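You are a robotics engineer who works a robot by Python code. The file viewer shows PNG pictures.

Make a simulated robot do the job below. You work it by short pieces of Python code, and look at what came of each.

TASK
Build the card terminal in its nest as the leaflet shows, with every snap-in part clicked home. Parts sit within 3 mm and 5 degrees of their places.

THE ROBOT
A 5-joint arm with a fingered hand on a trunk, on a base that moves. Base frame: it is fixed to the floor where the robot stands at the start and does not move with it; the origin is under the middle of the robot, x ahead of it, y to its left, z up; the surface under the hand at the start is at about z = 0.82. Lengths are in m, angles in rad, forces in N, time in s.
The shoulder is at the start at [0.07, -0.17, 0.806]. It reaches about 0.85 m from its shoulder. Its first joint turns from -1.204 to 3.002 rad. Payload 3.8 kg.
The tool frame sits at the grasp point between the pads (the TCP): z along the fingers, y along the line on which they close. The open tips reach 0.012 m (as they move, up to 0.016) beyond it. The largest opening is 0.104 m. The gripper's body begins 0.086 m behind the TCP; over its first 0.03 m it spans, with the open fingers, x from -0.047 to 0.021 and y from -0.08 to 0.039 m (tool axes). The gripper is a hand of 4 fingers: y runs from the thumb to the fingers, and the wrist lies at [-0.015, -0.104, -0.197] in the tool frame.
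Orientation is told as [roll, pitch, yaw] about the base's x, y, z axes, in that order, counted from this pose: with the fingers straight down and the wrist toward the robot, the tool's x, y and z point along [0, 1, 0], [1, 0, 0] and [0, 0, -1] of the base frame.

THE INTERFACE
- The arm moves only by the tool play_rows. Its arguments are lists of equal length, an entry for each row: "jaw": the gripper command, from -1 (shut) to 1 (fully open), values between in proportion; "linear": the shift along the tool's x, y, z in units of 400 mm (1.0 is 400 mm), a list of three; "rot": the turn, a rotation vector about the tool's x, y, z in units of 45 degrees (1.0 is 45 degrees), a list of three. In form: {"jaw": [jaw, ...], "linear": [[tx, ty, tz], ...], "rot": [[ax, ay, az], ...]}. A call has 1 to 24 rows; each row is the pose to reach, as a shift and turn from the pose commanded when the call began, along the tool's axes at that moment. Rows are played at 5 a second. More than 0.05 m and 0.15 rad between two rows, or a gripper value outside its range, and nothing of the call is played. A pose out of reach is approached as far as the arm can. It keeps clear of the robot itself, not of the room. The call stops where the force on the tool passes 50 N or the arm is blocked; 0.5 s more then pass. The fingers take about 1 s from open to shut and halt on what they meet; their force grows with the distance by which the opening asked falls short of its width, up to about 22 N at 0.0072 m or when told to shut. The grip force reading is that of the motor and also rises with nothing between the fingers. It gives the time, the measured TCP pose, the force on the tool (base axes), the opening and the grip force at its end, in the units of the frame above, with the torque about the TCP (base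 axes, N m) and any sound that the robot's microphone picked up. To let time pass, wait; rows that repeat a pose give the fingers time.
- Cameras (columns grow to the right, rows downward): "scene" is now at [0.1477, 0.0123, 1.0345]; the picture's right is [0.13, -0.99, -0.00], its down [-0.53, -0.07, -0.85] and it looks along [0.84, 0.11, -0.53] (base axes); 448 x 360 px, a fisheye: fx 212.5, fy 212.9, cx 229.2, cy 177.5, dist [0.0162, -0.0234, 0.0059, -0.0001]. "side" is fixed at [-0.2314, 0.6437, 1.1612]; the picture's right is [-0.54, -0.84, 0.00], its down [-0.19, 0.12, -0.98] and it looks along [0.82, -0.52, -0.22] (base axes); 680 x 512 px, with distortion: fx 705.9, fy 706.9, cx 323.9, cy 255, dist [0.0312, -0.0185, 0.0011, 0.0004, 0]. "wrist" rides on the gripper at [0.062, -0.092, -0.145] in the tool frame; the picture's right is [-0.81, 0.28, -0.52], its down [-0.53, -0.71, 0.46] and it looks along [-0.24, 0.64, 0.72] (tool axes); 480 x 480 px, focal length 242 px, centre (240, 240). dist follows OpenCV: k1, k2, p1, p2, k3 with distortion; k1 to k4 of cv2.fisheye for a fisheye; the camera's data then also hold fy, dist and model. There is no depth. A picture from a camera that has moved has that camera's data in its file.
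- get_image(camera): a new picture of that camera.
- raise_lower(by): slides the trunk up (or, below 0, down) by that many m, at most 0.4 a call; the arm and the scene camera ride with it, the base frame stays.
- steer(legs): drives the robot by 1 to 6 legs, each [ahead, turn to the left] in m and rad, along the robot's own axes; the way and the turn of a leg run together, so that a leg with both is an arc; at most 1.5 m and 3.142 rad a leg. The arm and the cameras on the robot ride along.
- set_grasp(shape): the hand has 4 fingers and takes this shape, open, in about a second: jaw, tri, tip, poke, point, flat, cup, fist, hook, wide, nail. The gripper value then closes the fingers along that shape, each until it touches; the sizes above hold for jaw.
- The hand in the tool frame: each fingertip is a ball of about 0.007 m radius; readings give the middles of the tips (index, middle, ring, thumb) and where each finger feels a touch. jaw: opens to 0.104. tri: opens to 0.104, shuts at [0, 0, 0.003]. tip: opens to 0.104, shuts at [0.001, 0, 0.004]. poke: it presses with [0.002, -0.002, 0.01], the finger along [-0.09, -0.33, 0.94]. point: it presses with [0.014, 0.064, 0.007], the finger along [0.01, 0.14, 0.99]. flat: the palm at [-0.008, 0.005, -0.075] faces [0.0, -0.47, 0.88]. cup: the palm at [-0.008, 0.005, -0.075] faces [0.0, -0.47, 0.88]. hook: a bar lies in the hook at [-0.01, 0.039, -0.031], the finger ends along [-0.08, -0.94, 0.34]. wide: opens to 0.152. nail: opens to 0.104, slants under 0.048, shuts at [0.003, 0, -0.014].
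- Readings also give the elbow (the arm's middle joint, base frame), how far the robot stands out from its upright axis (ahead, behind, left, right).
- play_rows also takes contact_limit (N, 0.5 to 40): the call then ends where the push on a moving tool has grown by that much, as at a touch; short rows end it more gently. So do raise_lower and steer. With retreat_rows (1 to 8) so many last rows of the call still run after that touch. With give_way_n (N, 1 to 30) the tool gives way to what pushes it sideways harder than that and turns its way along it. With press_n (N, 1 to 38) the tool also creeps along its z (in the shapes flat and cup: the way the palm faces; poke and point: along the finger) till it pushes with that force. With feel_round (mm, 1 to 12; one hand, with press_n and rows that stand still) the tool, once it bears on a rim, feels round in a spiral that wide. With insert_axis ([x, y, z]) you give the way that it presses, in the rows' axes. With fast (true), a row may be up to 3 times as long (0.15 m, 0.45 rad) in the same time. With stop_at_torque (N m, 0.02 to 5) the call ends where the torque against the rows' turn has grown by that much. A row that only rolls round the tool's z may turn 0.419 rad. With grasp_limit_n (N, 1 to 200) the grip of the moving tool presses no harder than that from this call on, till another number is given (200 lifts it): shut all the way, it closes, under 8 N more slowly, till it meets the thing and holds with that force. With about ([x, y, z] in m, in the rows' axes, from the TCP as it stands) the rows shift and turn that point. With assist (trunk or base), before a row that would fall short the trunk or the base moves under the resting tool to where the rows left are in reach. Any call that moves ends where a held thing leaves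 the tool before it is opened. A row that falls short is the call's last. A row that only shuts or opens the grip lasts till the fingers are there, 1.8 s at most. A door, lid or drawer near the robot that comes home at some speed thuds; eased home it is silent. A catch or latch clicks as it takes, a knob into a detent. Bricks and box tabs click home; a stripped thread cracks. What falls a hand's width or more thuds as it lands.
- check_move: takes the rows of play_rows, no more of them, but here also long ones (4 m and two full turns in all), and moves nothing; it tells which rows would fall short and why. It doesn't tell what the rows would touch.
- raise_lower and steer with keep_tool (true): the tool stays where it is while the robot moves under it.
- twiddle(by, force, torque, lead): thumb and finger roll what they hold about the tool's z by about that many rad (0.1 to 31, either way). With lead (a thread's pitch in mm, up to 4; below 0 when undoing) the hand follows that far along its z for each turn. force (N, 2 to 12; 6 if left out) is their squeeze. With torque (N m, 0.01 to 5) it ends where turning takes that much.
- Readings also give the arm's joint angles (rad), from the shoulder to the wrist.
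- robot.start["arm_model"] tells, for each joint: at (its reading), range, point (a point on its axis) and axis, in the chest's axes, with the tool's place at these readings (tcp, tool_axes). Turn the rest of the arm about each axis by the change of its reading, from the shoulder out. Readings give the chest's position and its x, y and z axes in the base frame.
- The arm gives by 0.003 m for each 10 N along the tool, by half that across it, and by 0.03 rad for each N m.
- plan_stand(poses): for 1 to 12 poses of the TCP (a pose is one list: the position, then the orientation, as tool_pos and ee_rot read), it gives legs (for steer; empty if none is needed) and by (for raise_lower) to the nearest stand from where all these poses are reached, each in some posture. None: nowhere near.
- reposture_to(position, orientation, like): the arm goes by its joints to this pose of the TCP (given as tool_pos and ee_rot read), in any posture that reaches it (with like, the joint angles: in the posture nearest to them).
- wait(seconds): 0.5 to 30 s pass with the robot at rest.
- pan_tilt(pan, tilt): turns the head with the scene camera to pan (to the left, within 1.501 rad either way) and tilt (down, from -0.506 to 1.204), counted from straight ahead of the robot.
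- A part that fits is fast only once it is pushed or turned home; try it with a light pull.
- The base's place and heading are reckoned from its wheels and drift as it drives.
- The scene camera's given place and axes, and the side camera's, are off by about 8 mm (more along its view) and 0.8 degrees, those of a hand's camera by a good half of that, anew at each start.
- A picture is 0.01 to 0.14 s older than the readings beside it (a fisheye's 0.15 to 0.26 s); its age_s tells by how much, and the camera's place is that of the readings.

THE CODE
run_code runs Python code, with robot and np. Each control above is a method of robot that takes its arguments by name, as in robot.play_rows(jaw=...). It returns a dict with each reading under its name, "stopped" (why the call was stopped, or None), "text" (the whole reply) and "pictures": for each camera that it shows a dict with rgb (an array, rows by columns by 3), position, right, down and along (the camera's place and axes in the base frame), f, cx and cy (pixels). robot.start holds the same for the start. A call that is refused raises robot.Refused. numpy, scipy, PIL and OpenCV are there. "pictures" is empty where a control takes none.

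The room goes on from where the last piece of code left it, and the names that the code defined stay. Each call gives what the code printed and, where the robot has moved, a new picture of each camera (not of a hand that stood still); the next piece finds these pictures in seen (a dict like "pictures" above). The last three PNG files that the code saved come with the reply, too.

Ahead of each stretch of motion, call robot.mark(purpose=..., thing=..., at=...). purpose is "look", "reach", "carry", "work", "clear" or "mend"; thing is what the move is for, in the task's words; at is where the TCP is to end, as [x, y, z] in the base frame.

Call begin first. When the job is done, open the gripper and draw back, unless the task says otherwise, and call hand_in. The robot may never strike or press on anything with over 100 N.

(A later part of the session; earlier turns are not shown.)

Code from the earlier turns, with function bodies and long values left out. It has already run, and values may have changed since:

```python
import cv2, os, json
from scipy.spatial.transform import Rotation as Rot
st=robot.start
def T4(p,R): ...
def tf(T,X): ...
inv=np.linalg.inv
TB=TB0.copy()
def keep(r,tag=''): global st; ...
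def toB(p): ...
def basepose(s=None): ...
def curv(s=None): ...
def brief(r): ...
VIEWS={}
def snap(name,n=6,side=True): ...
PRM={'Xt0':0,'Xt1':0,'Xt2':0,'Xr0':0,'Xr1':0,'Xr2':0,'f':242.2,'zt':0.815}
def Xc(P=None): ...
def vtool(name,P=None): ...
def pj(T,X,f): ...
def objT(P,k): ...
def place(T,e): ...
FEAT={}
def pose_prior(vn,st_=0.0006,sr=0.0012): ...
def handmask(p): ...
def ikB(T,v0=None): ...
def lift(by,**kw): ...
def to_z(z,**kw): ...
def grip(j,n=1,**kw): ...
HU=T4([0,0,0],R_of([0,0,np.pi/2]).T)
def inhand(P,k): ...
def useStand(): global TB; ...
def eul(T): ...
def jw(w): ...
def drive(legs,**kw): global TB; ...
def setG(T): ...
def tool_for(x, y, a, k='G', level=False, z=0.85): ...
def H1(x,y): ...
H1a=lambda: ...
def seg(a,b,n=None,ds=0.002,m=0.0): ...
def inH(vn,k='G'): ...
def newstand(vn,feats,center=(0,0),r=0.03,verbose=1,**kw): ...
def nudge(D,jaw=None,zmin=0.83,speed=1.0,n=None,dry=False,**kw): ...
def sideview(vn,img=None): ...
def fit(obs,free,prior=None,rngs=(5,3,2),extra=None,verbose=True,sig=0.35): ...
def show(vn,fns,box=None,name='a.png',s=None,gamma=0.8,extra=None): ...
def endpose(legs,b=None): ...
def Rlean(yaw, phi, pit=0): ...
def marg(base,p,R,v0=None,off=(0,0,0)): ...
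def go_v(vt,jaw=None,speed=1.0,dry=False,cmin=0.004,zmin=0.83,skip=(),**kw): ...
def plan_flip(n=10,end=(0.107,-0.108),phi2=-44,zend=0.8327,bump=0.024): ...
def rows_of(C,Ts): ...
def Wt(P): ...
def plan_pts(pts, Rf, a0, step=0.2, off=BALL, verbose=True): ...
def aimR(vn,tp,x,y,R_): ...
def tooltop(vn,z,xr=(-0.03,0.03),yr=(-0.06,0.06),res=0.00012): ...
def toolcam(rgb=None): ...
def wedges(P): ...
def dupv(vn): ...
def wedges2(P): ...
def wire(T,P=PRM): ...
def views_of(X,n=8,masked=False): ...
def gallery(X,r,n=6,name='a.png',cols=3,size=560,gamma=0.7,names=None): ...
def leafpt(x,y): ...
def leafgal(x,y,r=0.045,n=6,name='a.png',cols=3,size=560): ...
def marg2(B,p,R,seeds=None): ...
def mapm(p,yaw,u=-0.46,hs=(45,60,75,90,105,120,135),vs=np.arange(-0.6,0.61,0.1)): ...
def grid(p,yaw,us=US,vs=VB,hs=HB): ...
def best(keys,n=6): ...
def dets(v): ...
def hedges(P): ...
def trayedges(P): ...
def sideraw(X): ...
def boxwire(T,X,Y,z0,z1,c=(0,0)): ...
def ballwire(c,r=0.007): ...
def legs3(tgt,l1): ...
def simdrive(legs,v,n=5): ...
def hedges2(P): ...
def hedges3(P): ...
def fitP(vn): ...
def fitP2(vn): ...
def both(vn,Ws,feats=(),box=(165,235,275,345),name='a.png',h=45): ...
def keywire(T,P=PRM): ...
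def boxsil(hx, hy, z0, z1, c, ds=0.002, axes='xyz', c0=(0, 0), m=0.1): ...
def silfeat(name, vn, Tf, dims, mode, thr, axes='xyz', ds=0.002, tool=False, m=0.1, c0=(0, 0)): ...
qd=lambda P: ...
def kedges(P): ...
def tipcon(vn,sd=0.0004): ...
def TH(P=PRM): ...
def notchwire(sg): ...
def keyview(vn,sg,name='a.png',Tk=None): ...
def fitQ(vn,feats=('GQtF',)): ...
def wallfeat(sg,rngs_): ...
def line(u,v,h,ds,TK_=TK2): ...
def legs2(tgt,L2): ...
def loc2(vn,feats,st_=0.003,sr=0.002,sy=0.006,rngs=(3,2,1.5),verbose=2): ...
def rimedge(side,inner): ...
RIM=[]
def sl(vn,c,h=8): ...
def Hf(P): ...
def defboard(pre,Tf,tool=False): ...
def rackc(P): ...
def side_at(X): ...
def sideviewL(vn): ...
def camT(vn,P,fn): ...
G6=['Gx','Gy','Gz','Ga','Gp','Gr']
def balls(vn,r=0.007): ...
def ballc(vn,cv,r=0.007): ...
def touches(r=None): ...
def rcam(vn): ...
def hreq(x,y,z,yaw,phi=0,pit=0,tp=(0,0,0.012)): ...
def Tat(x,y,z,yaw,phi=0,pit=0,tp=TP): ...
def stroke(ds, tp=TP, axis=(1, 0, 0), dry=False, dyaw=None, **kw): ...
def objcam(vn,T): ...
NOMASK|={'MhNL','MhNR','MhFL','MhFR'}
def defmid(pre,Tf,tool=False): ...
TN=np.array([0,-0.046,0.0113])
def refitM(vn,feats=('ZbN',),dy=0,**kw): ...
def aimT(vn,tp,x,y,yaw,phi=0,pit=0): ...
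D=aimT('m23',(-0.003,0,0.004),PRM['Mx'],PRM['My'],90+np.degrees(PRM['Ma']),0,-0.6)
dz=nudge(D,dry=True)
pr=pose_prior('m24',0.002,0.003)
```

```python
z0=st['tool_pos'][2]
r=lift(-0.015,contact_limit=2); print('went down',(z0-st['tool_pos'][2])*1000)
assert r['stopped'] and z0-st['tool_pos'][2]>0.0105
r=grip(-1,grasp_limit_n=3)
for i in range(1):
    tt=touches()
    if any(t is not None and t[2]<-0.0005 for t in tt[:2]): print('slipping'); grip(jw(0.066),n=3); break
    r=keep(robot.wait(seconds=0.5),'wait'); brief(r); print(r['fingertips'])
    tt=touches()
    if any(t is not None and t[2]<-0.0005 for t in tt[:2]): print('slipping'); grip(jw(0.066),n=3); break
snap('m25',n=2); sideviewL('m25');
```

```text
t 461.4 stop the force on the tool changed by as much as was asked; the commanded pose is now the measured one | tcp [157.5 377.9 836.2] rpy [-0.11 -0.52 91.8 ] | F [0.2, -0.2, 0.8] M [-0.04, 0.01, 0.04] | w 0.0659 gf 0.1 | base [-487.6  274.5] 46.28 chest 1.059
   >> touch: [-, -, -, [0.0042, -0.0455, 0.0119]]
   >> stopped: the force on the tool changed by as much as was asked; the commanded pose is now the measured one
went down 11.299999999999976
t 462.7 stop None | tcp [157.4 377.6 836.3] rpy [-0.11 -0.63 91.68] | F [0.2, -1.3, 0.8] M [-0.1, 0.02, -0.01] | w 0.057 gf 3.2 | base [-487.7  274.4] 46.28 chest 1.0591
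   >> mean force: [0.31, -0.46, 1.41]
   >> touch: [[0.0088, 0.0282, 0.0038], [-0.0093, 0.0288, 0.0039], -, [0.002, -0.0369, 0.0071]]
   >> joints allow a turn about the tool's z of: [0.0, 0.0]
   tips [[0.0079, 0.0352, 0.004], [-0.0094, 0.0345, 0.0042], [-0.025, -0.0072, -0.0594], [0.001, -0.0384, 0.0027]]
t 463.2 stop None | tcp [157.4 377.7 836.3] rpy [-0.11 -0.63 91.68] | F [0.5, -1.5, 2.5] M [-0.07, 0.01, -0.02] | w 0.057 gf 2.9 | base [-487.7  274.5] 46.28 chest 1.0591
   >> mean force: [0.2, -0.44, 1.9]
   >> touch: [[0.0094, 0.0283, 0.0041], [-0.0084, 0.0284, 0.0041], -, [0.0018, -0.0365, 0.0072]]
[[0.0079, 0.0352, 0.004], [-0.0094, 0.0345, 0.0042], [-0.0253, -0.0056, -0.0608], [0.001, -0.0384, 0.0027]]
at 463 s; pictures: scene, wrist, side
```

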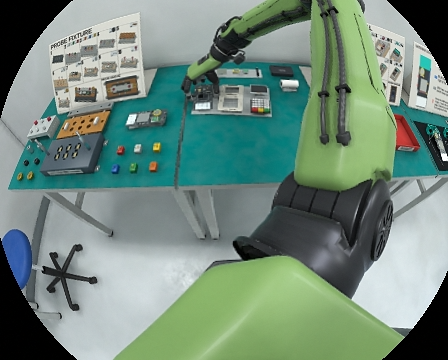

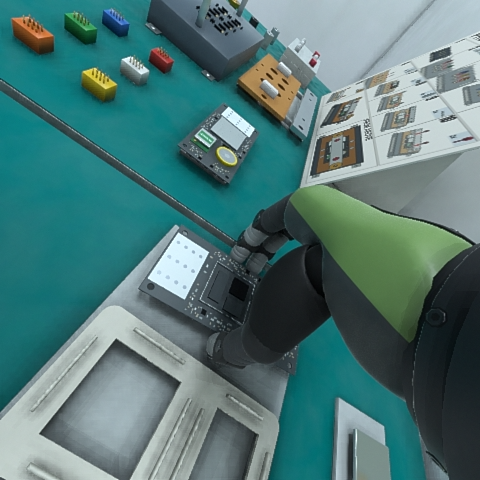

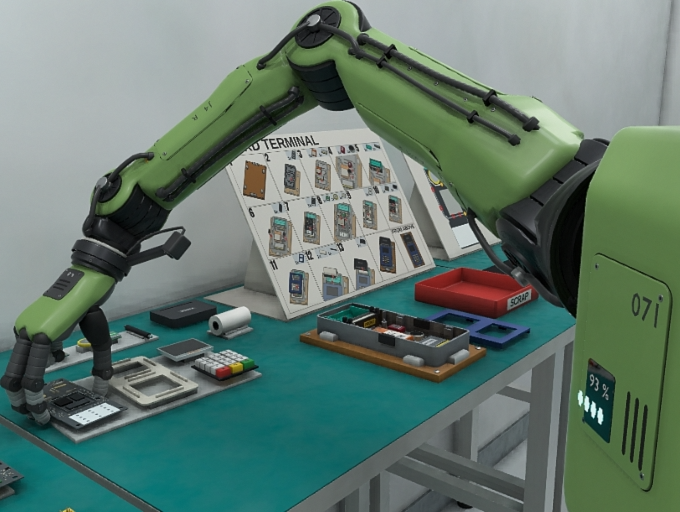

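```python
robot.mark(purpose='carry',thing='main board',at=list(toB([-0.03,0.0,0.866])))
lift(0.005,contact_limit=7)
r=grip(-1,n=3,grasp_limit_n=5.5)
r=keep(robot.wait(seconds=0.8),'wait'); brief(r); print(r['fingertips'])
snap('m26',n=2); sideviewL('m26');
```

```text
t 464.1 stop None | tcp [157.  377.8 841.1] rpy [-0.   -0.69 91.68] | F [-0.3, -0.9, 0.1] M [-0.02, -0.01, -0.01] | w 0.0567 gf 3.3 | base [-487.7  274.5] 46.28 chest 1.0668
   >> touch: [[0.0091, 0.029, 0.0048], [-0.0089, 0.0277, 0.0041], -, [-0.0003, -0.03, 0.0034]]
t 464.8 stop None | tcp [157.1 377.7 841.1] rpy [-0.   -0.69 91.68] | F [0.5, -0.4, -0.4] M [-0.01, 0.02, -0.01] | w 0.0558 gf 5.0 | base [-487.6  274.6] 46.27 chest 1.0667
   >> mean force: [0.28, 0.12, -0.46]
   >> touch: [[0.0092, 0.0291, 0.0042], [-0.0087, 0.0295, 0.0039], -, [-0.0016, -0.0309, 0.003]]
   >> joints allow a turn about the tool's z of: [0.0, 0.0]
   tips [[0.0095, 0.0338, 0.0041], [-0.0094, 0.0345, 0.0042], [-0.0257, -0.0048, -0.0627], [-0.0002, -0.0369, 0.0023]]
t 465.6 stop None | tcp [157.1 377.8 841.2] rpy [-0.   -0.69 91.68] | F [-0.7, -0.6, 0.1] M [-0.01, -0.01, 0.0] | w 0.0557 gf 5.1 | base [-487.5  274.6] 46.27 chest 1.0667
   >> mean force: [0.17, 0.08, -0.14]
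   >> touch: [[0.0096, 0.0286, 0.0022], [-0.0088, 0.0288, 0.004], -, [-0.0009, -0.0307, 0.003]]
[[0.0095, 0.0338, 0.0041], [-0.0094, 0.0345, 0.0042], [-0.0249, -0.0054, -0.0649], [-0.0002, -0.0369, 0.0023]]
at 466 s; pictures: scene, wrist, side
```

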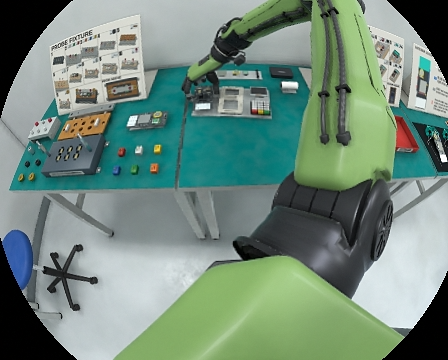

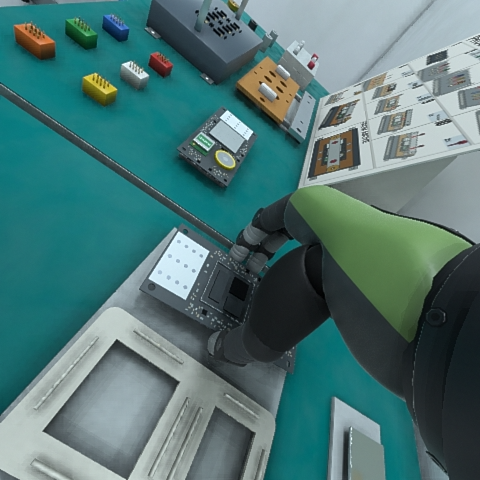

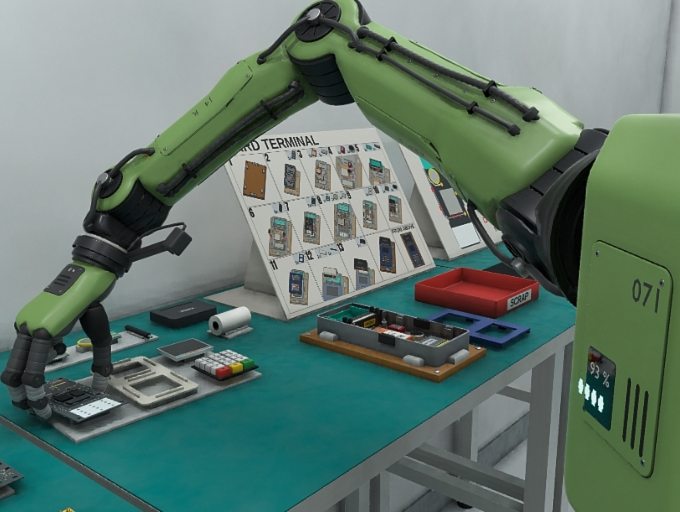

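```python
for i in range(2):
    r=keep(robot.wait(seconds=0.5),'wait'); brief(r)
snap('m27',n=2); sideviewL('m27')
setG(inv(HU)@inv(vtool('m24'))@objT(PRM,'M')); PRM['Gy']=-0.001; PRM['Gz']=-0.004
for v_ in ['m25','m26','m27']:
    for k in pose_prior(v_): PRM[k]=PRM[k.replace(v_,'m24')]
    fit([(v_,'GMpad'),(v_+'r','GMpad'),(v_,'GMtL')],G6,rngs=(3,2,1.5),verbose=2)
```

```text
t 466.1 stop None | tcp [157.1 377.8 841.2] rpy [-0.   -0.69 91.68] | F [1.3, 0.6, 0.0] M [0.04, -0.01, -0.03] | w 0.0548 gf 5.5 | base [-487.2  274.6] 46.27 chest 1.0667
   >> mean force: [-0.47, -0.31, -0.62]
   >> touch: [[0.0102, 0.029, 0.0026], [-0.0081, 0.0284, 0.0037], -, [0.0006, -0.0308, 0.0029]]
t 466.6 stop None | tcp [157.1 377.7 841.1] rpy [-0.   -0.69 91.68] | F [0.7, -0.6, 0.1] M [0.03, 0.02, 0.0] | w 0.0548 gf 5.7 | base [-487.2  274.6] 46.28 chest 1.0667
   >> mean force: [-0.41, 0.02, -0.24]
   >> touch: [[0.0099, 0.0296, 0.0026], [-0.0083, 0.0289, 0.0034], -, [0.0014, -0.0315, 0.0036]]
m25:GMpad 48/48 0.08 | m25r:GMpad 48/48 0.16 | m25:GMtL 9/24 0.35
Gx=2.15(0.08)  Gy=-0.90(0.29)  Gz=-4.59(0.33)  Ga=-1.16(0.34)  Gp=-0.24(0.38)  Gr=-0.15(0.26)
m26:GMpad 48/48 0.12 | m26r:GMpad 48/48 0.54 | m26:GMtL 9/24 0.31
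Gx=2.21(0.08)  Gy=-0.36(0.31)  Gz=-4.76(0.39)  Ga=-0.05(0.35)  Gp=1.75(0.45)  Gr=0.98(0.32)
m27:GMpad 48/48 0.12 | m27r:GMpad 48/48 0.48 | m27:GMtL 9/24 0.19
Gx=1.49(0.08)  Gy=-0.44(0.31)  Gz=-4.34(0.39)  Ga=-1.45(0.35)  Gp=1.93(0.46)  Gr=0.36(0.30)
at 467 s; pictures: scene, wrist, side
```

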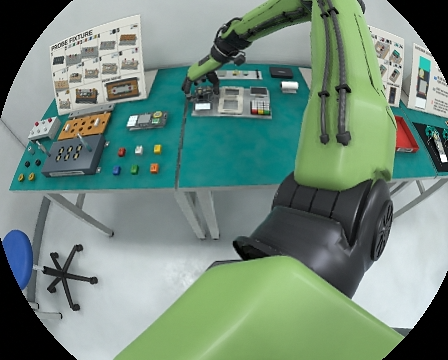

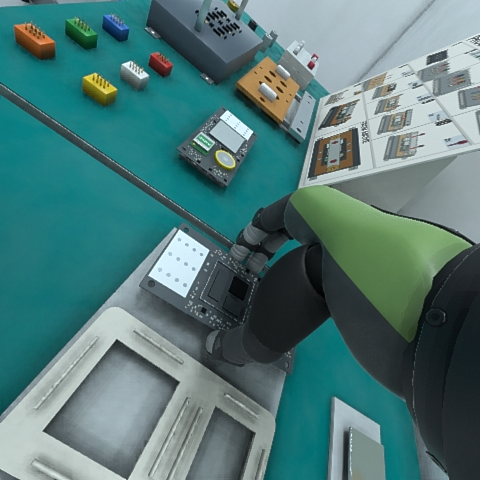

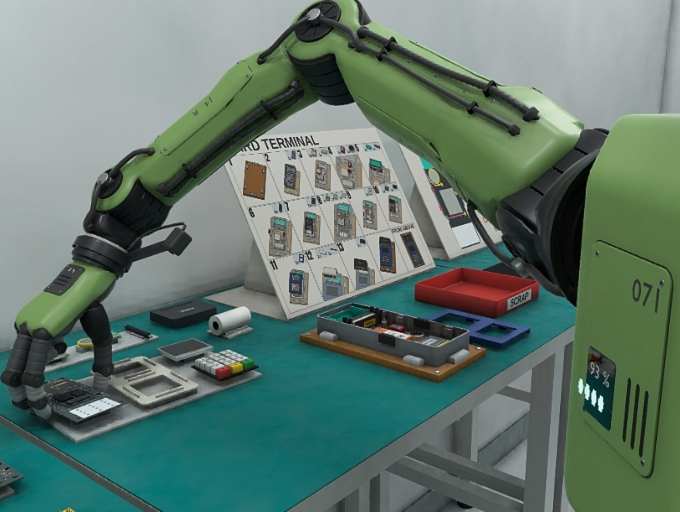

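```python
r=keep(robot.wait(seconds=1.0),'wait'); brief(r)
snap('m28',n=2); sideviewL('m28')
for k in pose_prior('m28'): PRM[k]=PRM[k.replace('m28','m24')]
fit([('m28','GMpad'),('m28r','GMpad'),('m28','GMtL')],G6,rngs=(3,2,1.5),verbose=2)
b=basepose()
for d in (0.33,0.35,0.37,0.39):
    e=endpose([[-d,0]],b); Tp=tool_for(*H1(-0.03,0.0),H1a(),level=True,z=0.875); m,vv=marg(e,Tp[:3,3],Tp[:3,:3],curv()); print(d,np.round(e,3),round(m,2),vv.round(2),(vv-curv()).round(2))
```

```text
t 467.6 stop None | tcp [157.1 377.7 841.1] rpy [-0.   -0.69 91.68] | F [0.7, -0.6, -0.2] M [0.01, 0.01, 0.01] | w 0.0555 gf 5.7 | base [-487.2  274.6] 46.29 chest 1.0667
   >> mean force: [0.03, -0.01, -0.22]
   >> touch: [[0.0094, 0.0294, 0.0046], [-0.0077, 0.028, 0.0038], -, [0.0003, -0.0309, 0.0033]]
m28:GMpad 48/48 0.12 | m28r:GMpad 48/48 0.49 | m28:GMtL 9/24 0.27
Gx=2.14(0.08)  Gy=-0.58(0.30)  Gz=-4.66(0.39)  Ga=-0.69(0.35)  Gp=1.11(0.45)  Gr=0.75(0.31)
0.33 [-0.715  0.036 46.288] 0.39 [-0.9   1.95  1.24  0.77  1.31  1.2 ] [-0.19 -0.26 -0.27  0.14 -0.3   0.13]
0.35 [-0.729  0.022 46.288] 0.37 [-0.88  2.    1.2   0.82  1.37  1.17] [-0.17 -0.21 -0.31  0.19 -0.24  0.1 ]
0.37 [-0.743  0.007 46.288] 0.34 [-0.84  2.05  1.15  0.89  1.43  1.14] [-0.13 -0.15 -0.36  0.26 -0.18  0.07]
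0.39 [-0.757 -0.007 46.288] 0.27 [-0.81  2.12  1.08  0.98  1.51  1.09] [-0.1  -0.09 -0.43  0.35 -0.11  0.02]
at 468 s; pictures: scene, wrist, side
```

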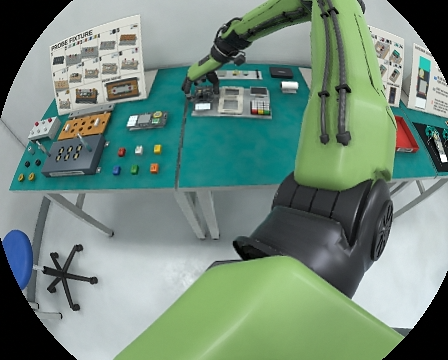

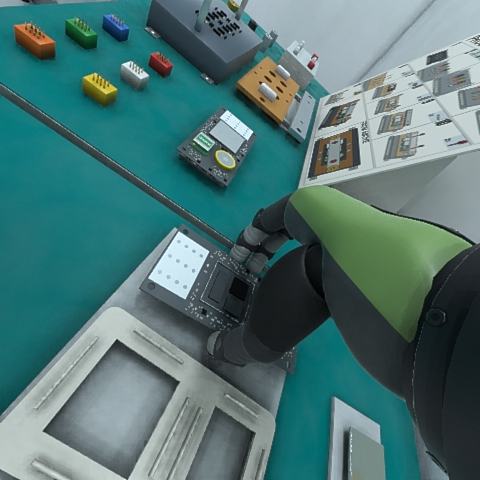

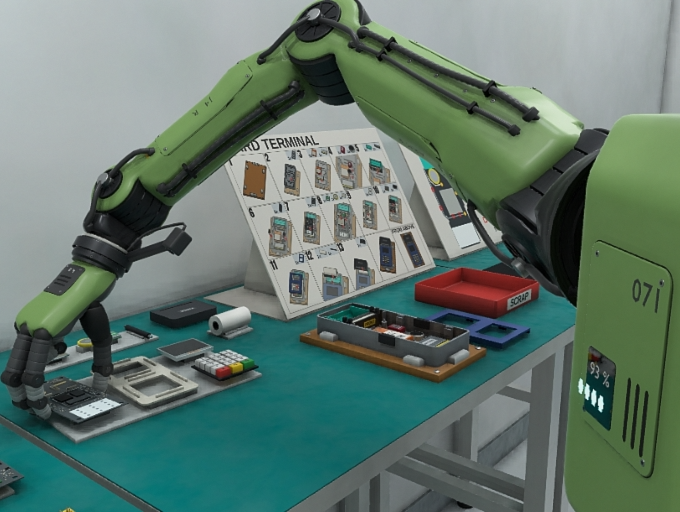

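```python
def held(ix=(0,1,3)):
    tt=touches(); return (not st['stopped']) and all(tt[i] is not None for i in ix)
lift(0.034)
assert held()
drive([[-0.36,0]])
snap('m29',n=2); sideview('m29');
```

```text
t 468.7 stop None | tcp [158.1 378.2 874.4] rpy [ 0.11 -0.69 91.8 ] | F [-0.5, -0.6, -0.6] M [-0.01, -0.02, -0.01] | w 0.0555 gf 5.2 | base [-487.1  274.6] 46.29 chest 1.0971
   >> touch: [[0.0088, 0.0293, 0.0036], [-0.0086, 0.0286, 0.0038], -, [0.0001, -0.0311, 0.0027]]
odometry [-731.7259   17.817 ] 46.07170015265348 commanded -735.865748897779 14.386029470682015 46.28851840011257
t 470.8 stop None | tcp [-86.5 116.6 874.8] rpy [-0.17 -0.92 91.34] | F [0.3, -0.7, 0.4] M [0.02, -0.02, -0.02] | w 0.0551 gf 5.1 | base [-731.7   17.8] 45.9 chest 1.097
   >> touch: [[0.0091, 0.0297, 0.0036], [-0.0083, 0.028, 0.0037], -, [-0.0002, -0.0314, 0.0024]]
at 471 s; pictures: scene, wrist, side
```

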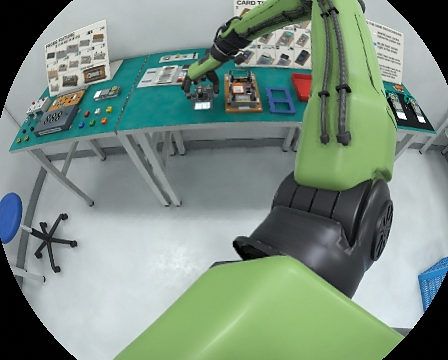

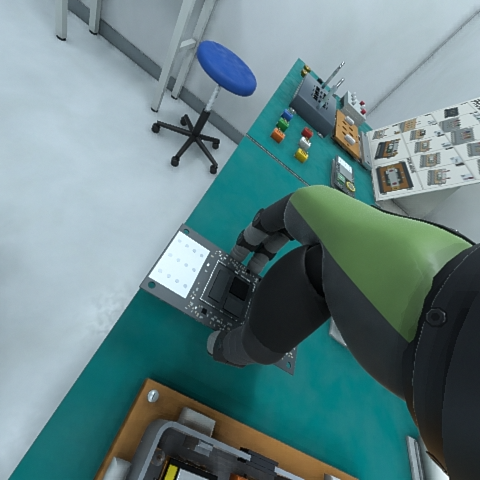

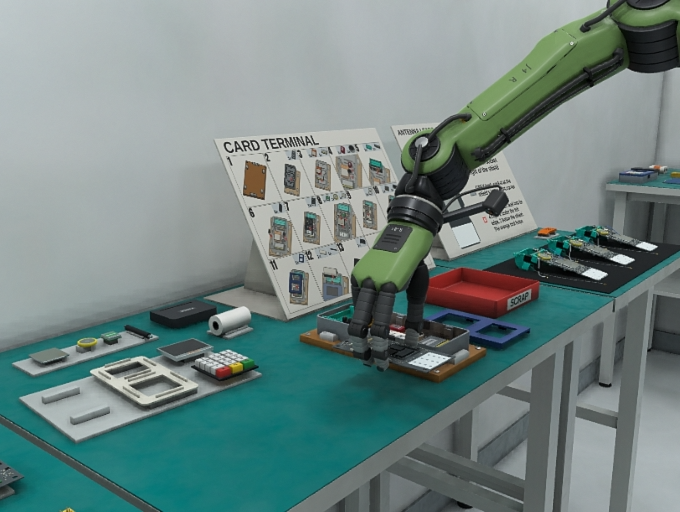

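```python
newstand('m29',['rim1i','nL','nN','sNL','edge','edge2','rLo'] if 'rLo' in FEAT else ['rim1i','nL','sNL','edge'],center=(-0.05,0.04),verbose=2)
useStand()
show('m29',['rim1i','nL','nN','sNL','edge','edge2','rLo'],(0,250,400,480),'a.png',4)
Tp=tool_for(*H1(-0.03,0.0),H1a(),level=False,z=0.875); v=ikB(inv(TB)@Tp); print(v.round(3),curv().round(3)); go_v(v,dry=True,speed=0.25);
```

```text
coarse 15.411901735819573 [ 0. -8.  0.] -0.5
m29:rim1i 5/78 0.74 | m29:nL 27/30 0.54 | m29:nN 9/20 0.15 | m29:sNL 3/10 1.09 | m29:edge 22/60 0.61 | m29:edge2 40/40 0.61 | m29:rLo 14/33 0.92
m29.t0=-0.00(0.80)  m29.t1=0.00(0.80)  m29.t2=0.11(0.68)  m29.r0=-0.03(0.08)  m29.r1=0.04(0.09)  m29.r2=0.00(0.09)  S11x=-0.12(0.84)  S11y=0.41(0.82)  S11h=0.20(0.10)
base [-731.8   17.7] 46.6
[-0.86   2.002  1.171  0.875  1.397  1.158] [-0.707  2.206  1.506  0.637  1.614  1.097]
rows 18 z min 0.8173 max 0.8732 end 0.8173 (-0.01, 'housing', 11) every row is in reach
at 471 s; pictures: scene, wrist, side, a.png
```

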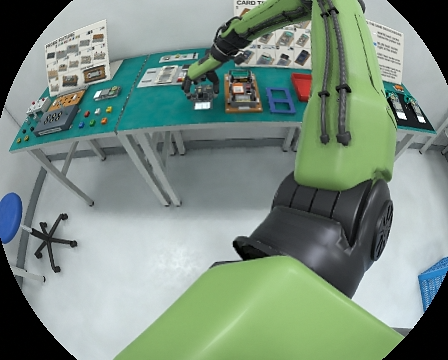

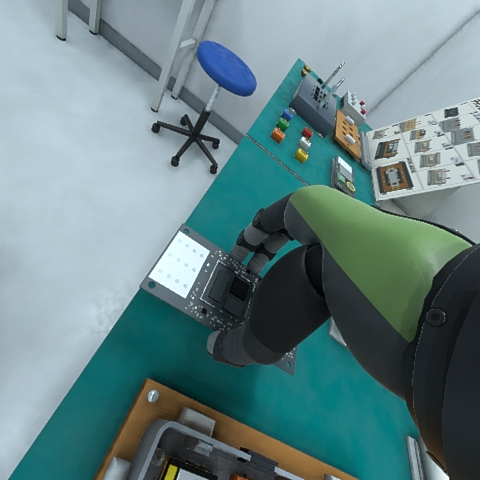

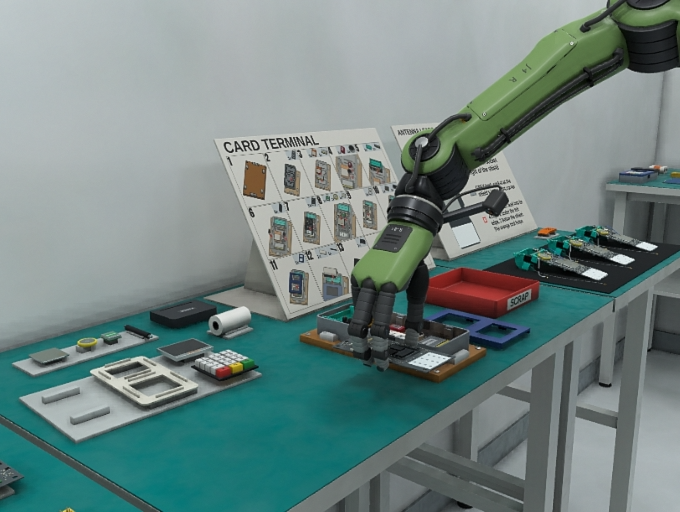

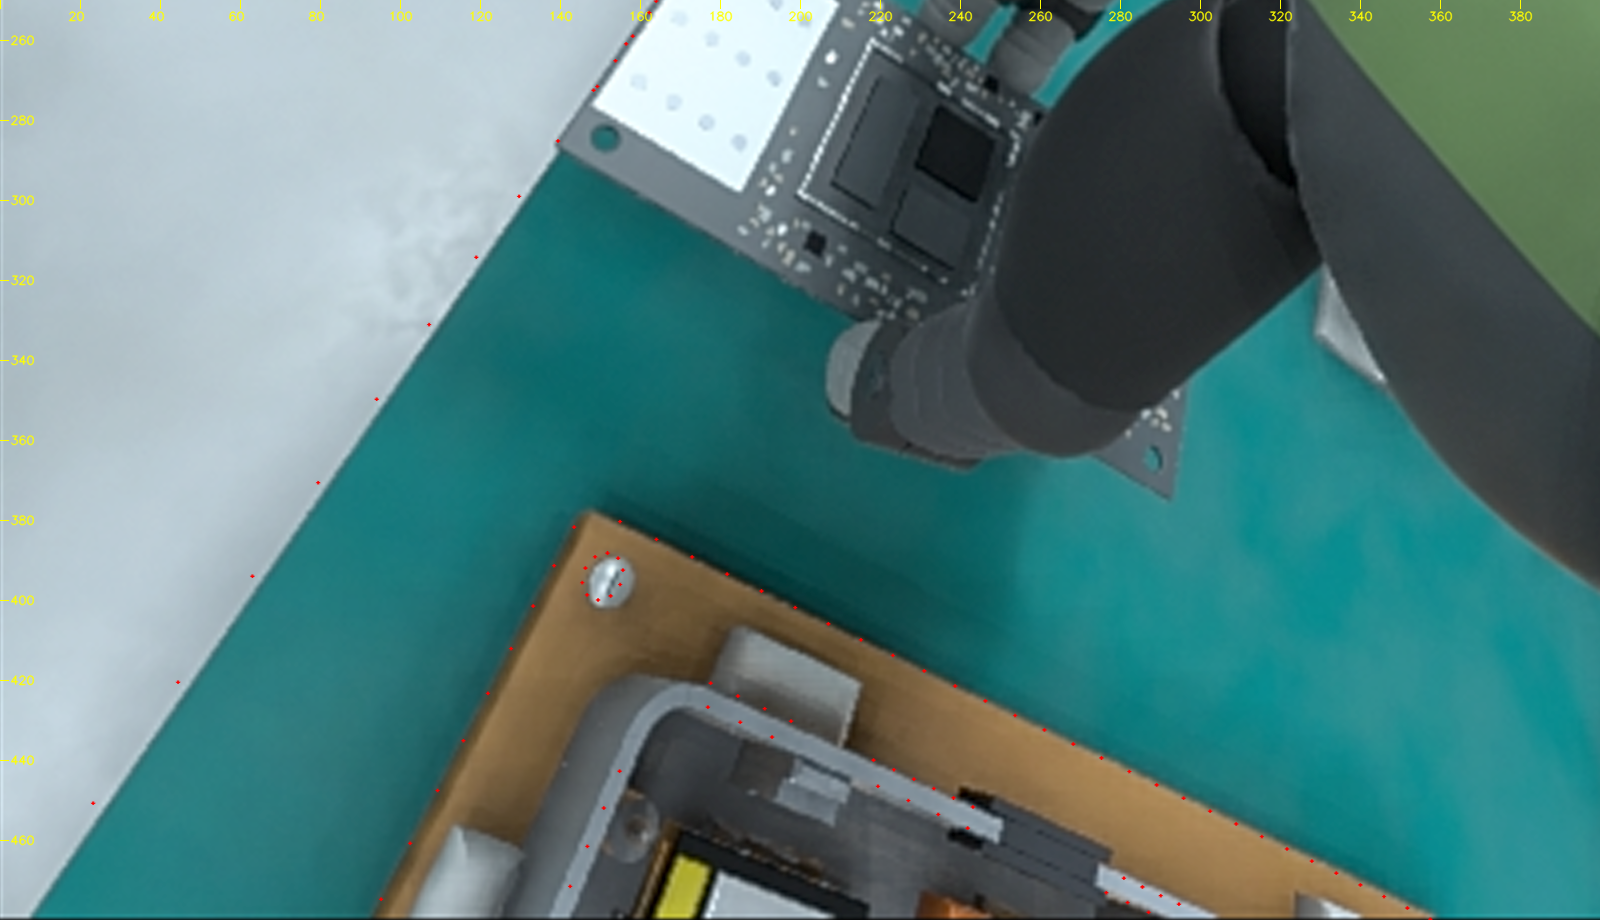

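```python
lift(0.063)
assert held()
r=go_v(v,speed=0.25,zmin=0.875)
snap('m30',n=3); sideview('m30');
```

```text
t 472.1 stop None | tcp [-85.6 124.8 936.7] rpy [-0.29 -0.63 91.81] | F [0.3, 0.4, 0.0] M [0.02, 0.01, 0.0] | w 0.0554 gf 5.5 | base [-731.    18.8] 46.51 chest 1.1628
   >> touch: [[0.0095, 0.0289, 0.0045], [-0.0089, 0.0277, 0.0042], -, [-0.0011, -0.0309, 0.0032]]
rows 18 z min 0.8827 max 0.9363 end 0.8827 (0.0239, 'housing', 0) every row is in reach
t 476.3 stop None | tcp [-30.9   0.4 882.6] rpy [-0.11 -0.06 90.2 ] | F [0.7, 0.4, -0.4] M [-0.04, 0.01, 0.05] | w 0.0551 gf 5.7 | base [-730.7   19.1] 46.5 chest 1.1629
   >> touch: [[0.0088, 0.0299, 0.0039], [-0.0085, 0.0273, 0.0037], -, [-0.0014, -0.0306, 0.0026]]
   >> joints allow a turn about the tool's z of: [0.0, 0.0]
at 476 s; pictures: scene, wrist, side
```

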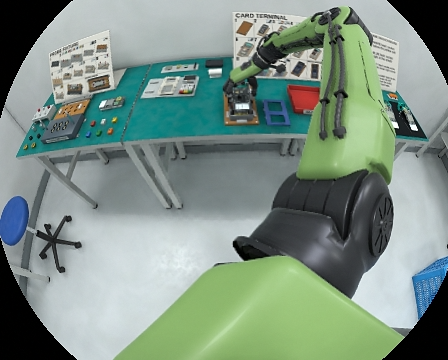

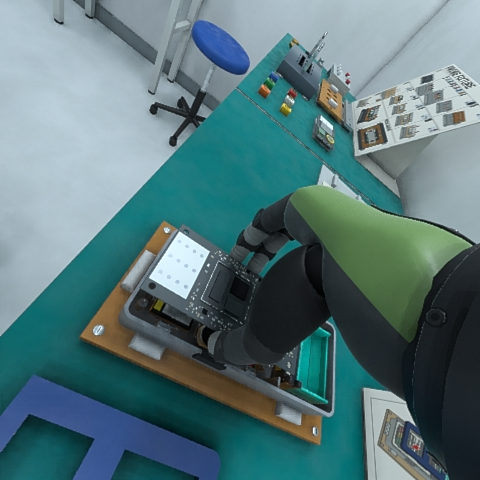

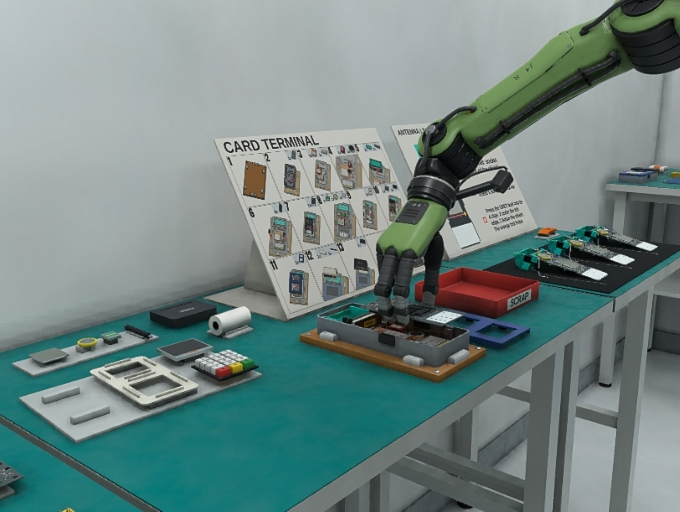

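```python
def maskpoly(vn,pts3,dil=3):
    p=VIEWS[vn]; m=handmask(p); uv=pj(vtool(vn)@Xc(),np.array(pts3),PRM['f']); t=np.zeros_like(m); cv2.fillPoly(t,[cv2.convexHull(uv.round().astype(np.int32))],1)
    p['mask0']=p.get('mask0',m.copy()); p['mask']=p['mask0']|cv2.dilate(t,np.ones((2*dil+1,2*dil+1),np.uint8))
def unmask(vn):
    if 'mask0' in VIEWS[vn]: VIEWS[vn]['mask']=VIEWS[vn]['mask0'].copy()
BC=np.array([[-.064,.03,0],[.064,.03,0],[.064,-.03,0],[-.064,-.03,0]])
FEAT['GMfR']=((lambda P: place(inhand(P,'G'),seg((0.045,-P['MW']/2,-0.0008),(0.063,-P['MW']/2,-0.0008),6))),'any',4,'tool')
NOMASK|={'GMhNR','GMhNL','GMhFR'}
def boardloc(vn):
    maskpoly(vn,tf(vtool(vn)@inhand(PRM,'G'),BC))
    loc2(vn,RIM+['nN','nR','sNR','sNL','sFR'],rngs=(3,2,1.5)); unmask(vn)
    fit([(vn,'GMpad'),(vn+'s','GMpad'),(vn,'GMtL')],G6,rngs=(3,2,1.5),verbose=2)
    return inH(vn)
T=boardloc('m30')
show('m30',['GMpad','GMhNR','GMhNL','GMhFR','GMtR','GMtF','GMtL','pNR','pFR']+RIM,(110,215,345,425),'a.png',7); show('m30s',['GMpad','GMgold','GMtL','GMtR','GMbN','rLo','rRo','rNo'],(170,150,370,300),'b.png',8);
```

```text
m30:rLi 0/33 0.00 | m30:rLo 2/33 1.27 | m30:rRi 33/33 0.43 | m30:rRo 21/33 0.21 | m30:rNi 9/18 0.38 | m30:rNo 1/18 0.48 | m30:rFi 18/18 0.32 | m30:rFo 18/18 0.28 | m30:nN 0/20 0.00 | m30:nR 28/30 0.88 | m30:sNR 0/10 0.00 | m30:sNL 0/10 0.00 | m30:sFR 9/10 0.29
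m30.t0=1.85(0.16)  m30.t1=0.73(0.10)  m30.t2=-5.66(0.30)  m30.r0=0.10(0.10)  m30.r1=0.01(0.11)  m30.r2=-0.52(0.06)
m30:GMpad 48/48 0.10 | m30s:GMpad 9/48 0.43 | m30:GMtL 9/24 0.27
Gx=2.56(0.08)  Gy=0.05(0.37)  Gz=-5.20(0.78)  Ga=-0.87(0.42)  Gp=1.03(0.99)  Gr=0.80(0.35)
part in housing frame [-26.43   0.98  42.29] mm [ 0.97  0.93 -0.75] deg
at 476 s; pictures: a.png, b.png
```

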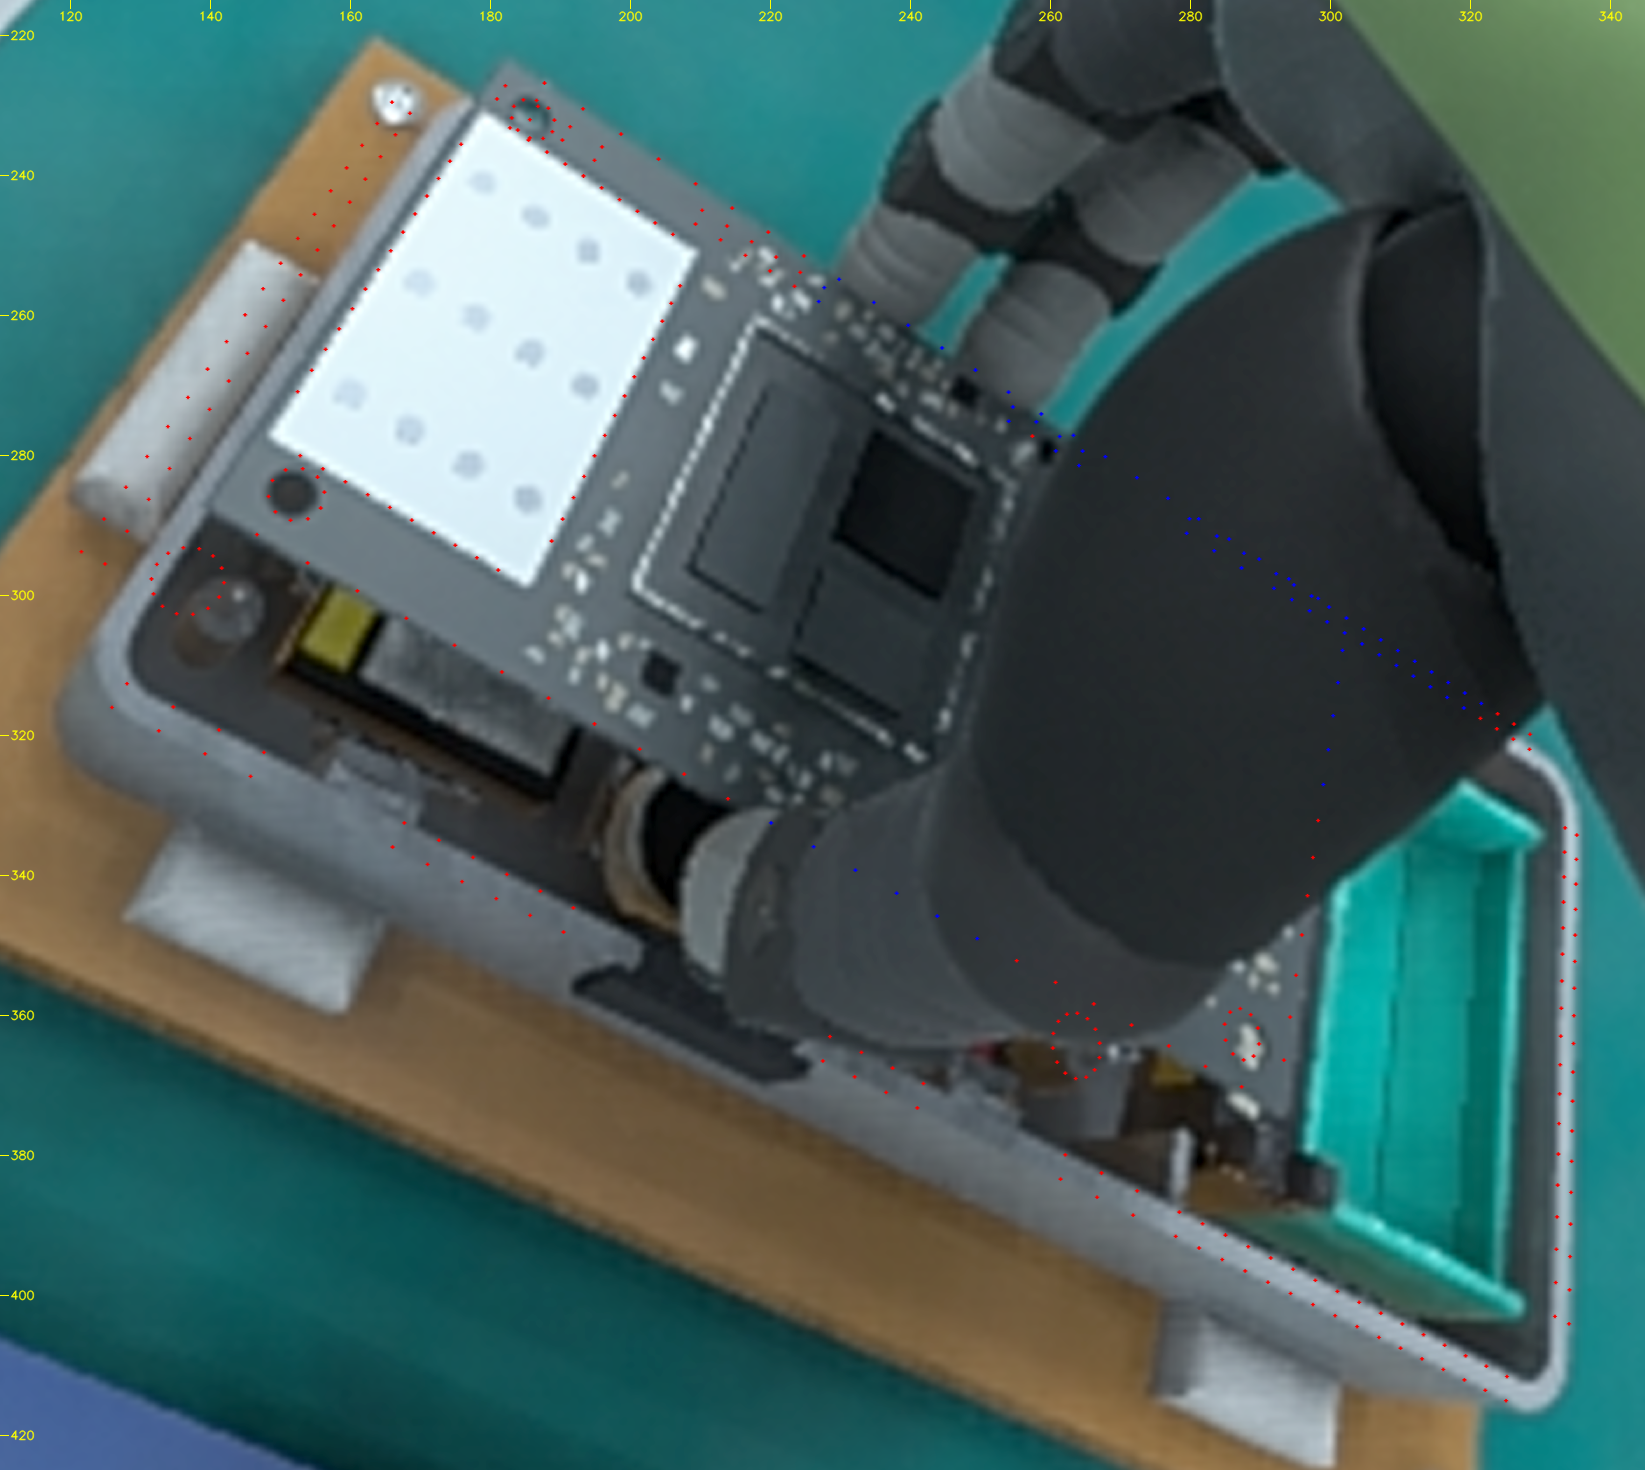

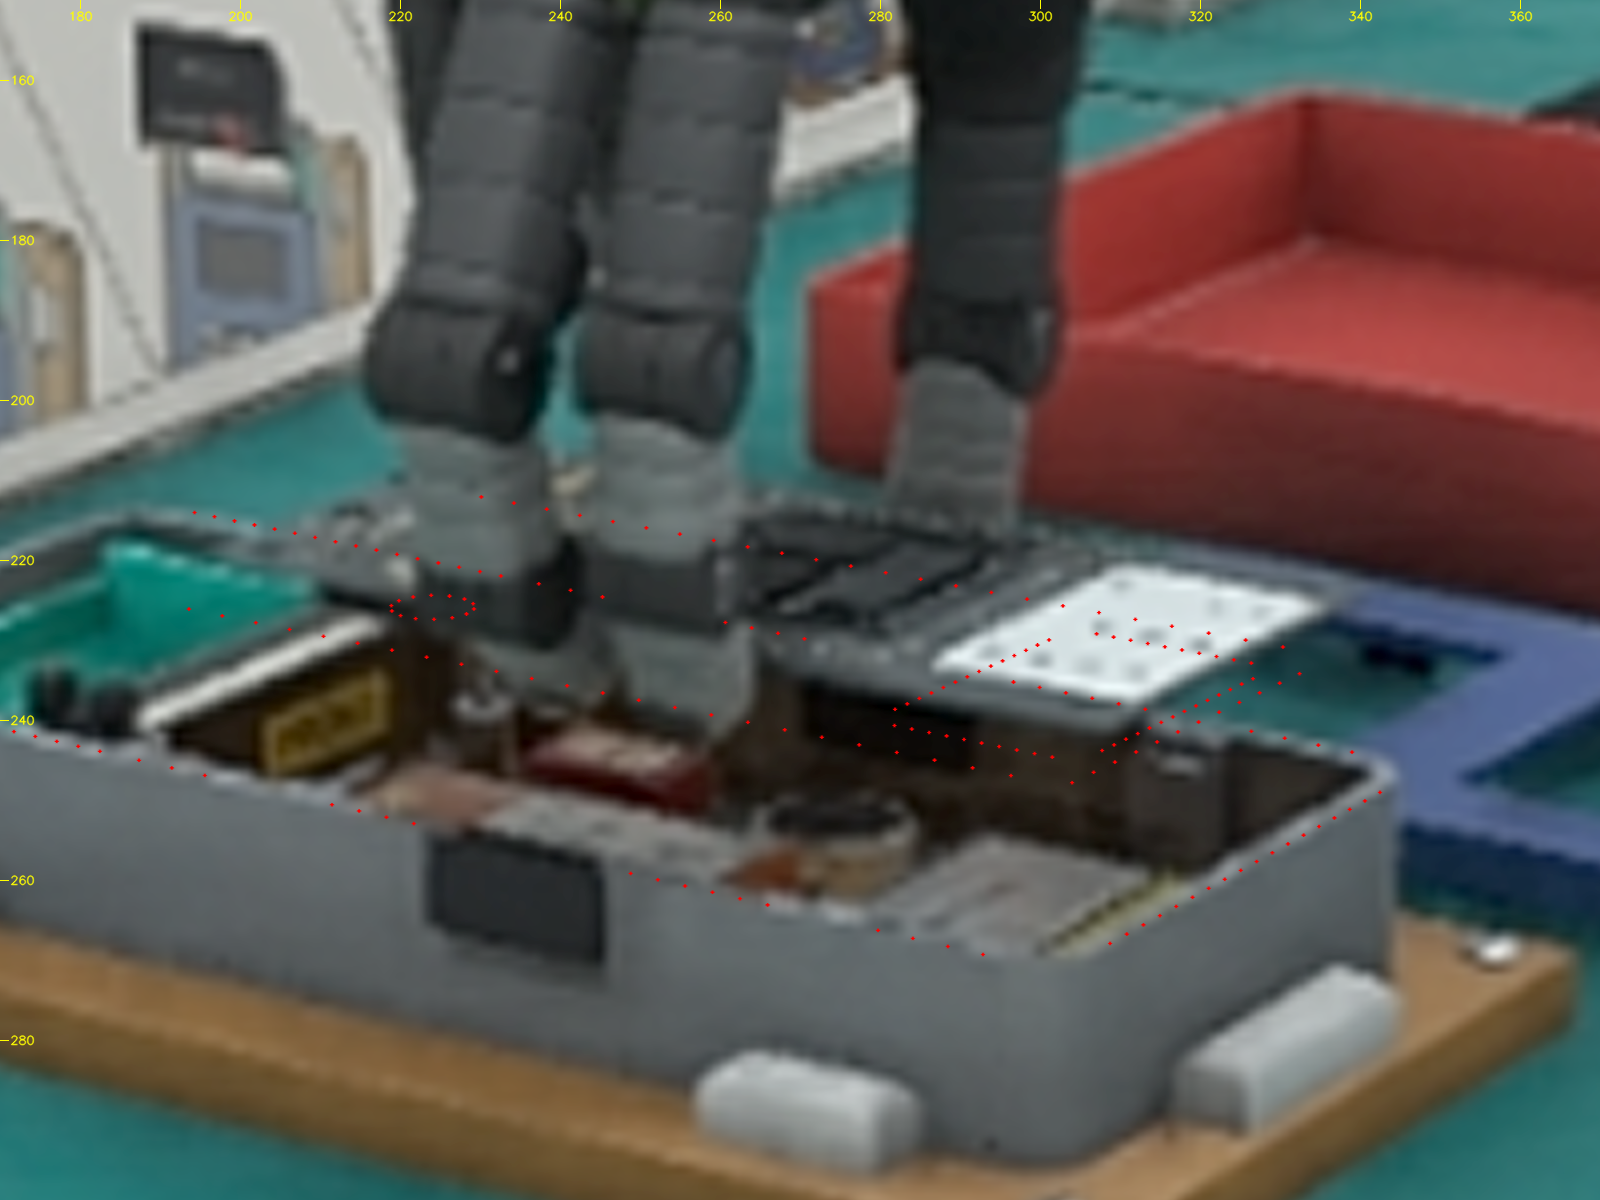

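```python
for k in pose_prior('m30'): PRM[k]=0
PRM['m30.t0']=-0.003; PRM['m30.t1']=-0.001
setG(T4([0.002,-0.0005,-0.0046],Rot.from_euler('xyz',[0.7,1.1,-0.7],degrees=True).as_matrix()))
maskpoly('m30',tf(vtool('m30')@inhand(PRM,'G'),BC))
vp=pose_prior('m30',0.004,0.002); vp['m30.t2']=(0,0.001); vp['m30.r2']=(0,0.008)
fit([('m30',f) for f in ['nN','nR','sNR','sNL','sFR','edge','rFo','rFi']],list(vp),vp,rngs=(5,4,3,2),verbose=2)
fit([('m30',f) for f in ['nN','nR','sNR','sNL','sFR','rFo','rFi','rRi','rNi','pNR']],list(vp),vp,rngs=(2,1.5),verbose=2)
unmask('m30')
fit([('m30','GMpad'),('m30s','GMpad'),('m30','GMtL'),('m30','GMhNR')],G6,rngs=(3,2,1.5),verbose=2); T=inH('m30')
show('m30',['GMpad','GMhNR','GMhNL','GMhFR','GMtR','GMtF','GMtL','pNR','pFR','sNL','nN','nR']+RIM,(110,215,345,425),'a.png',7); show('m30s',['GMpad','GMgold','GMtL','GMtR','GMbN','rLo','rRo','rNo'],(170,180,370,300),'b.png',8);
```

```text
m30:nN 20/20 0.16 | m30:nR 30/30 1.13 | m30:sNR 10/10 0.55 | m30:sNL 10/10 0.79 | m30:sFR 8/10 0.72 | m30:edge 32/60 0.17 | m30:rFo 18/18 0.40 | m30:rFi 18/18 0.25
m30.t0=-3.06(0.15)  m30.t1=-0.63(0.14)  m30.t2=-1.03(0.17)  m30.r0=-0.01(0.10)  m30.r1=0.04(0.09)  m30.r2=-0.02(0.04)
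m30:nN 20/20 0.16 | m30:nR 11/30 0.53 | m30:sNR 9/10 0.49 | m30:sNL 10/10 0.62 | m30:sFR 9/10 0.52 | m30:rFo 18/18 0.37 | m30:rFi 18/18 0.25 | m30:rRi 33/33 0.42 | m30:rNi 2/18 0.96 | m30:pNR 10/14 0.80
m30.t0=-2.97(0.13)  m30.t1=-0.92(0.11)  m30.t2=-0.91(0.22)  m30.r0=-0.00(0.10)  m30.r1=0.13(0.10)  m30.r2=-0.33(0.06)
m30:GMpad 48/48 0.27 | m30s:GMpad 48/48 0.14 | m30:GMtL 9/24 0.17 | m30:GMhNR 9/10 0.74
Gx=2.24(0.09)  Gy=-1.76(0.29)  Gz=-2.43(0.35)  Ga=-1.29(0.32)  Gp=0.98(0.40)  Gr=-0.59(0.24)
part in housing frame [-31.55  -2.52  49.79] mm [-0.54  0.99 -0.97] deg
at 476 s; pictures: a.png, b.png
```

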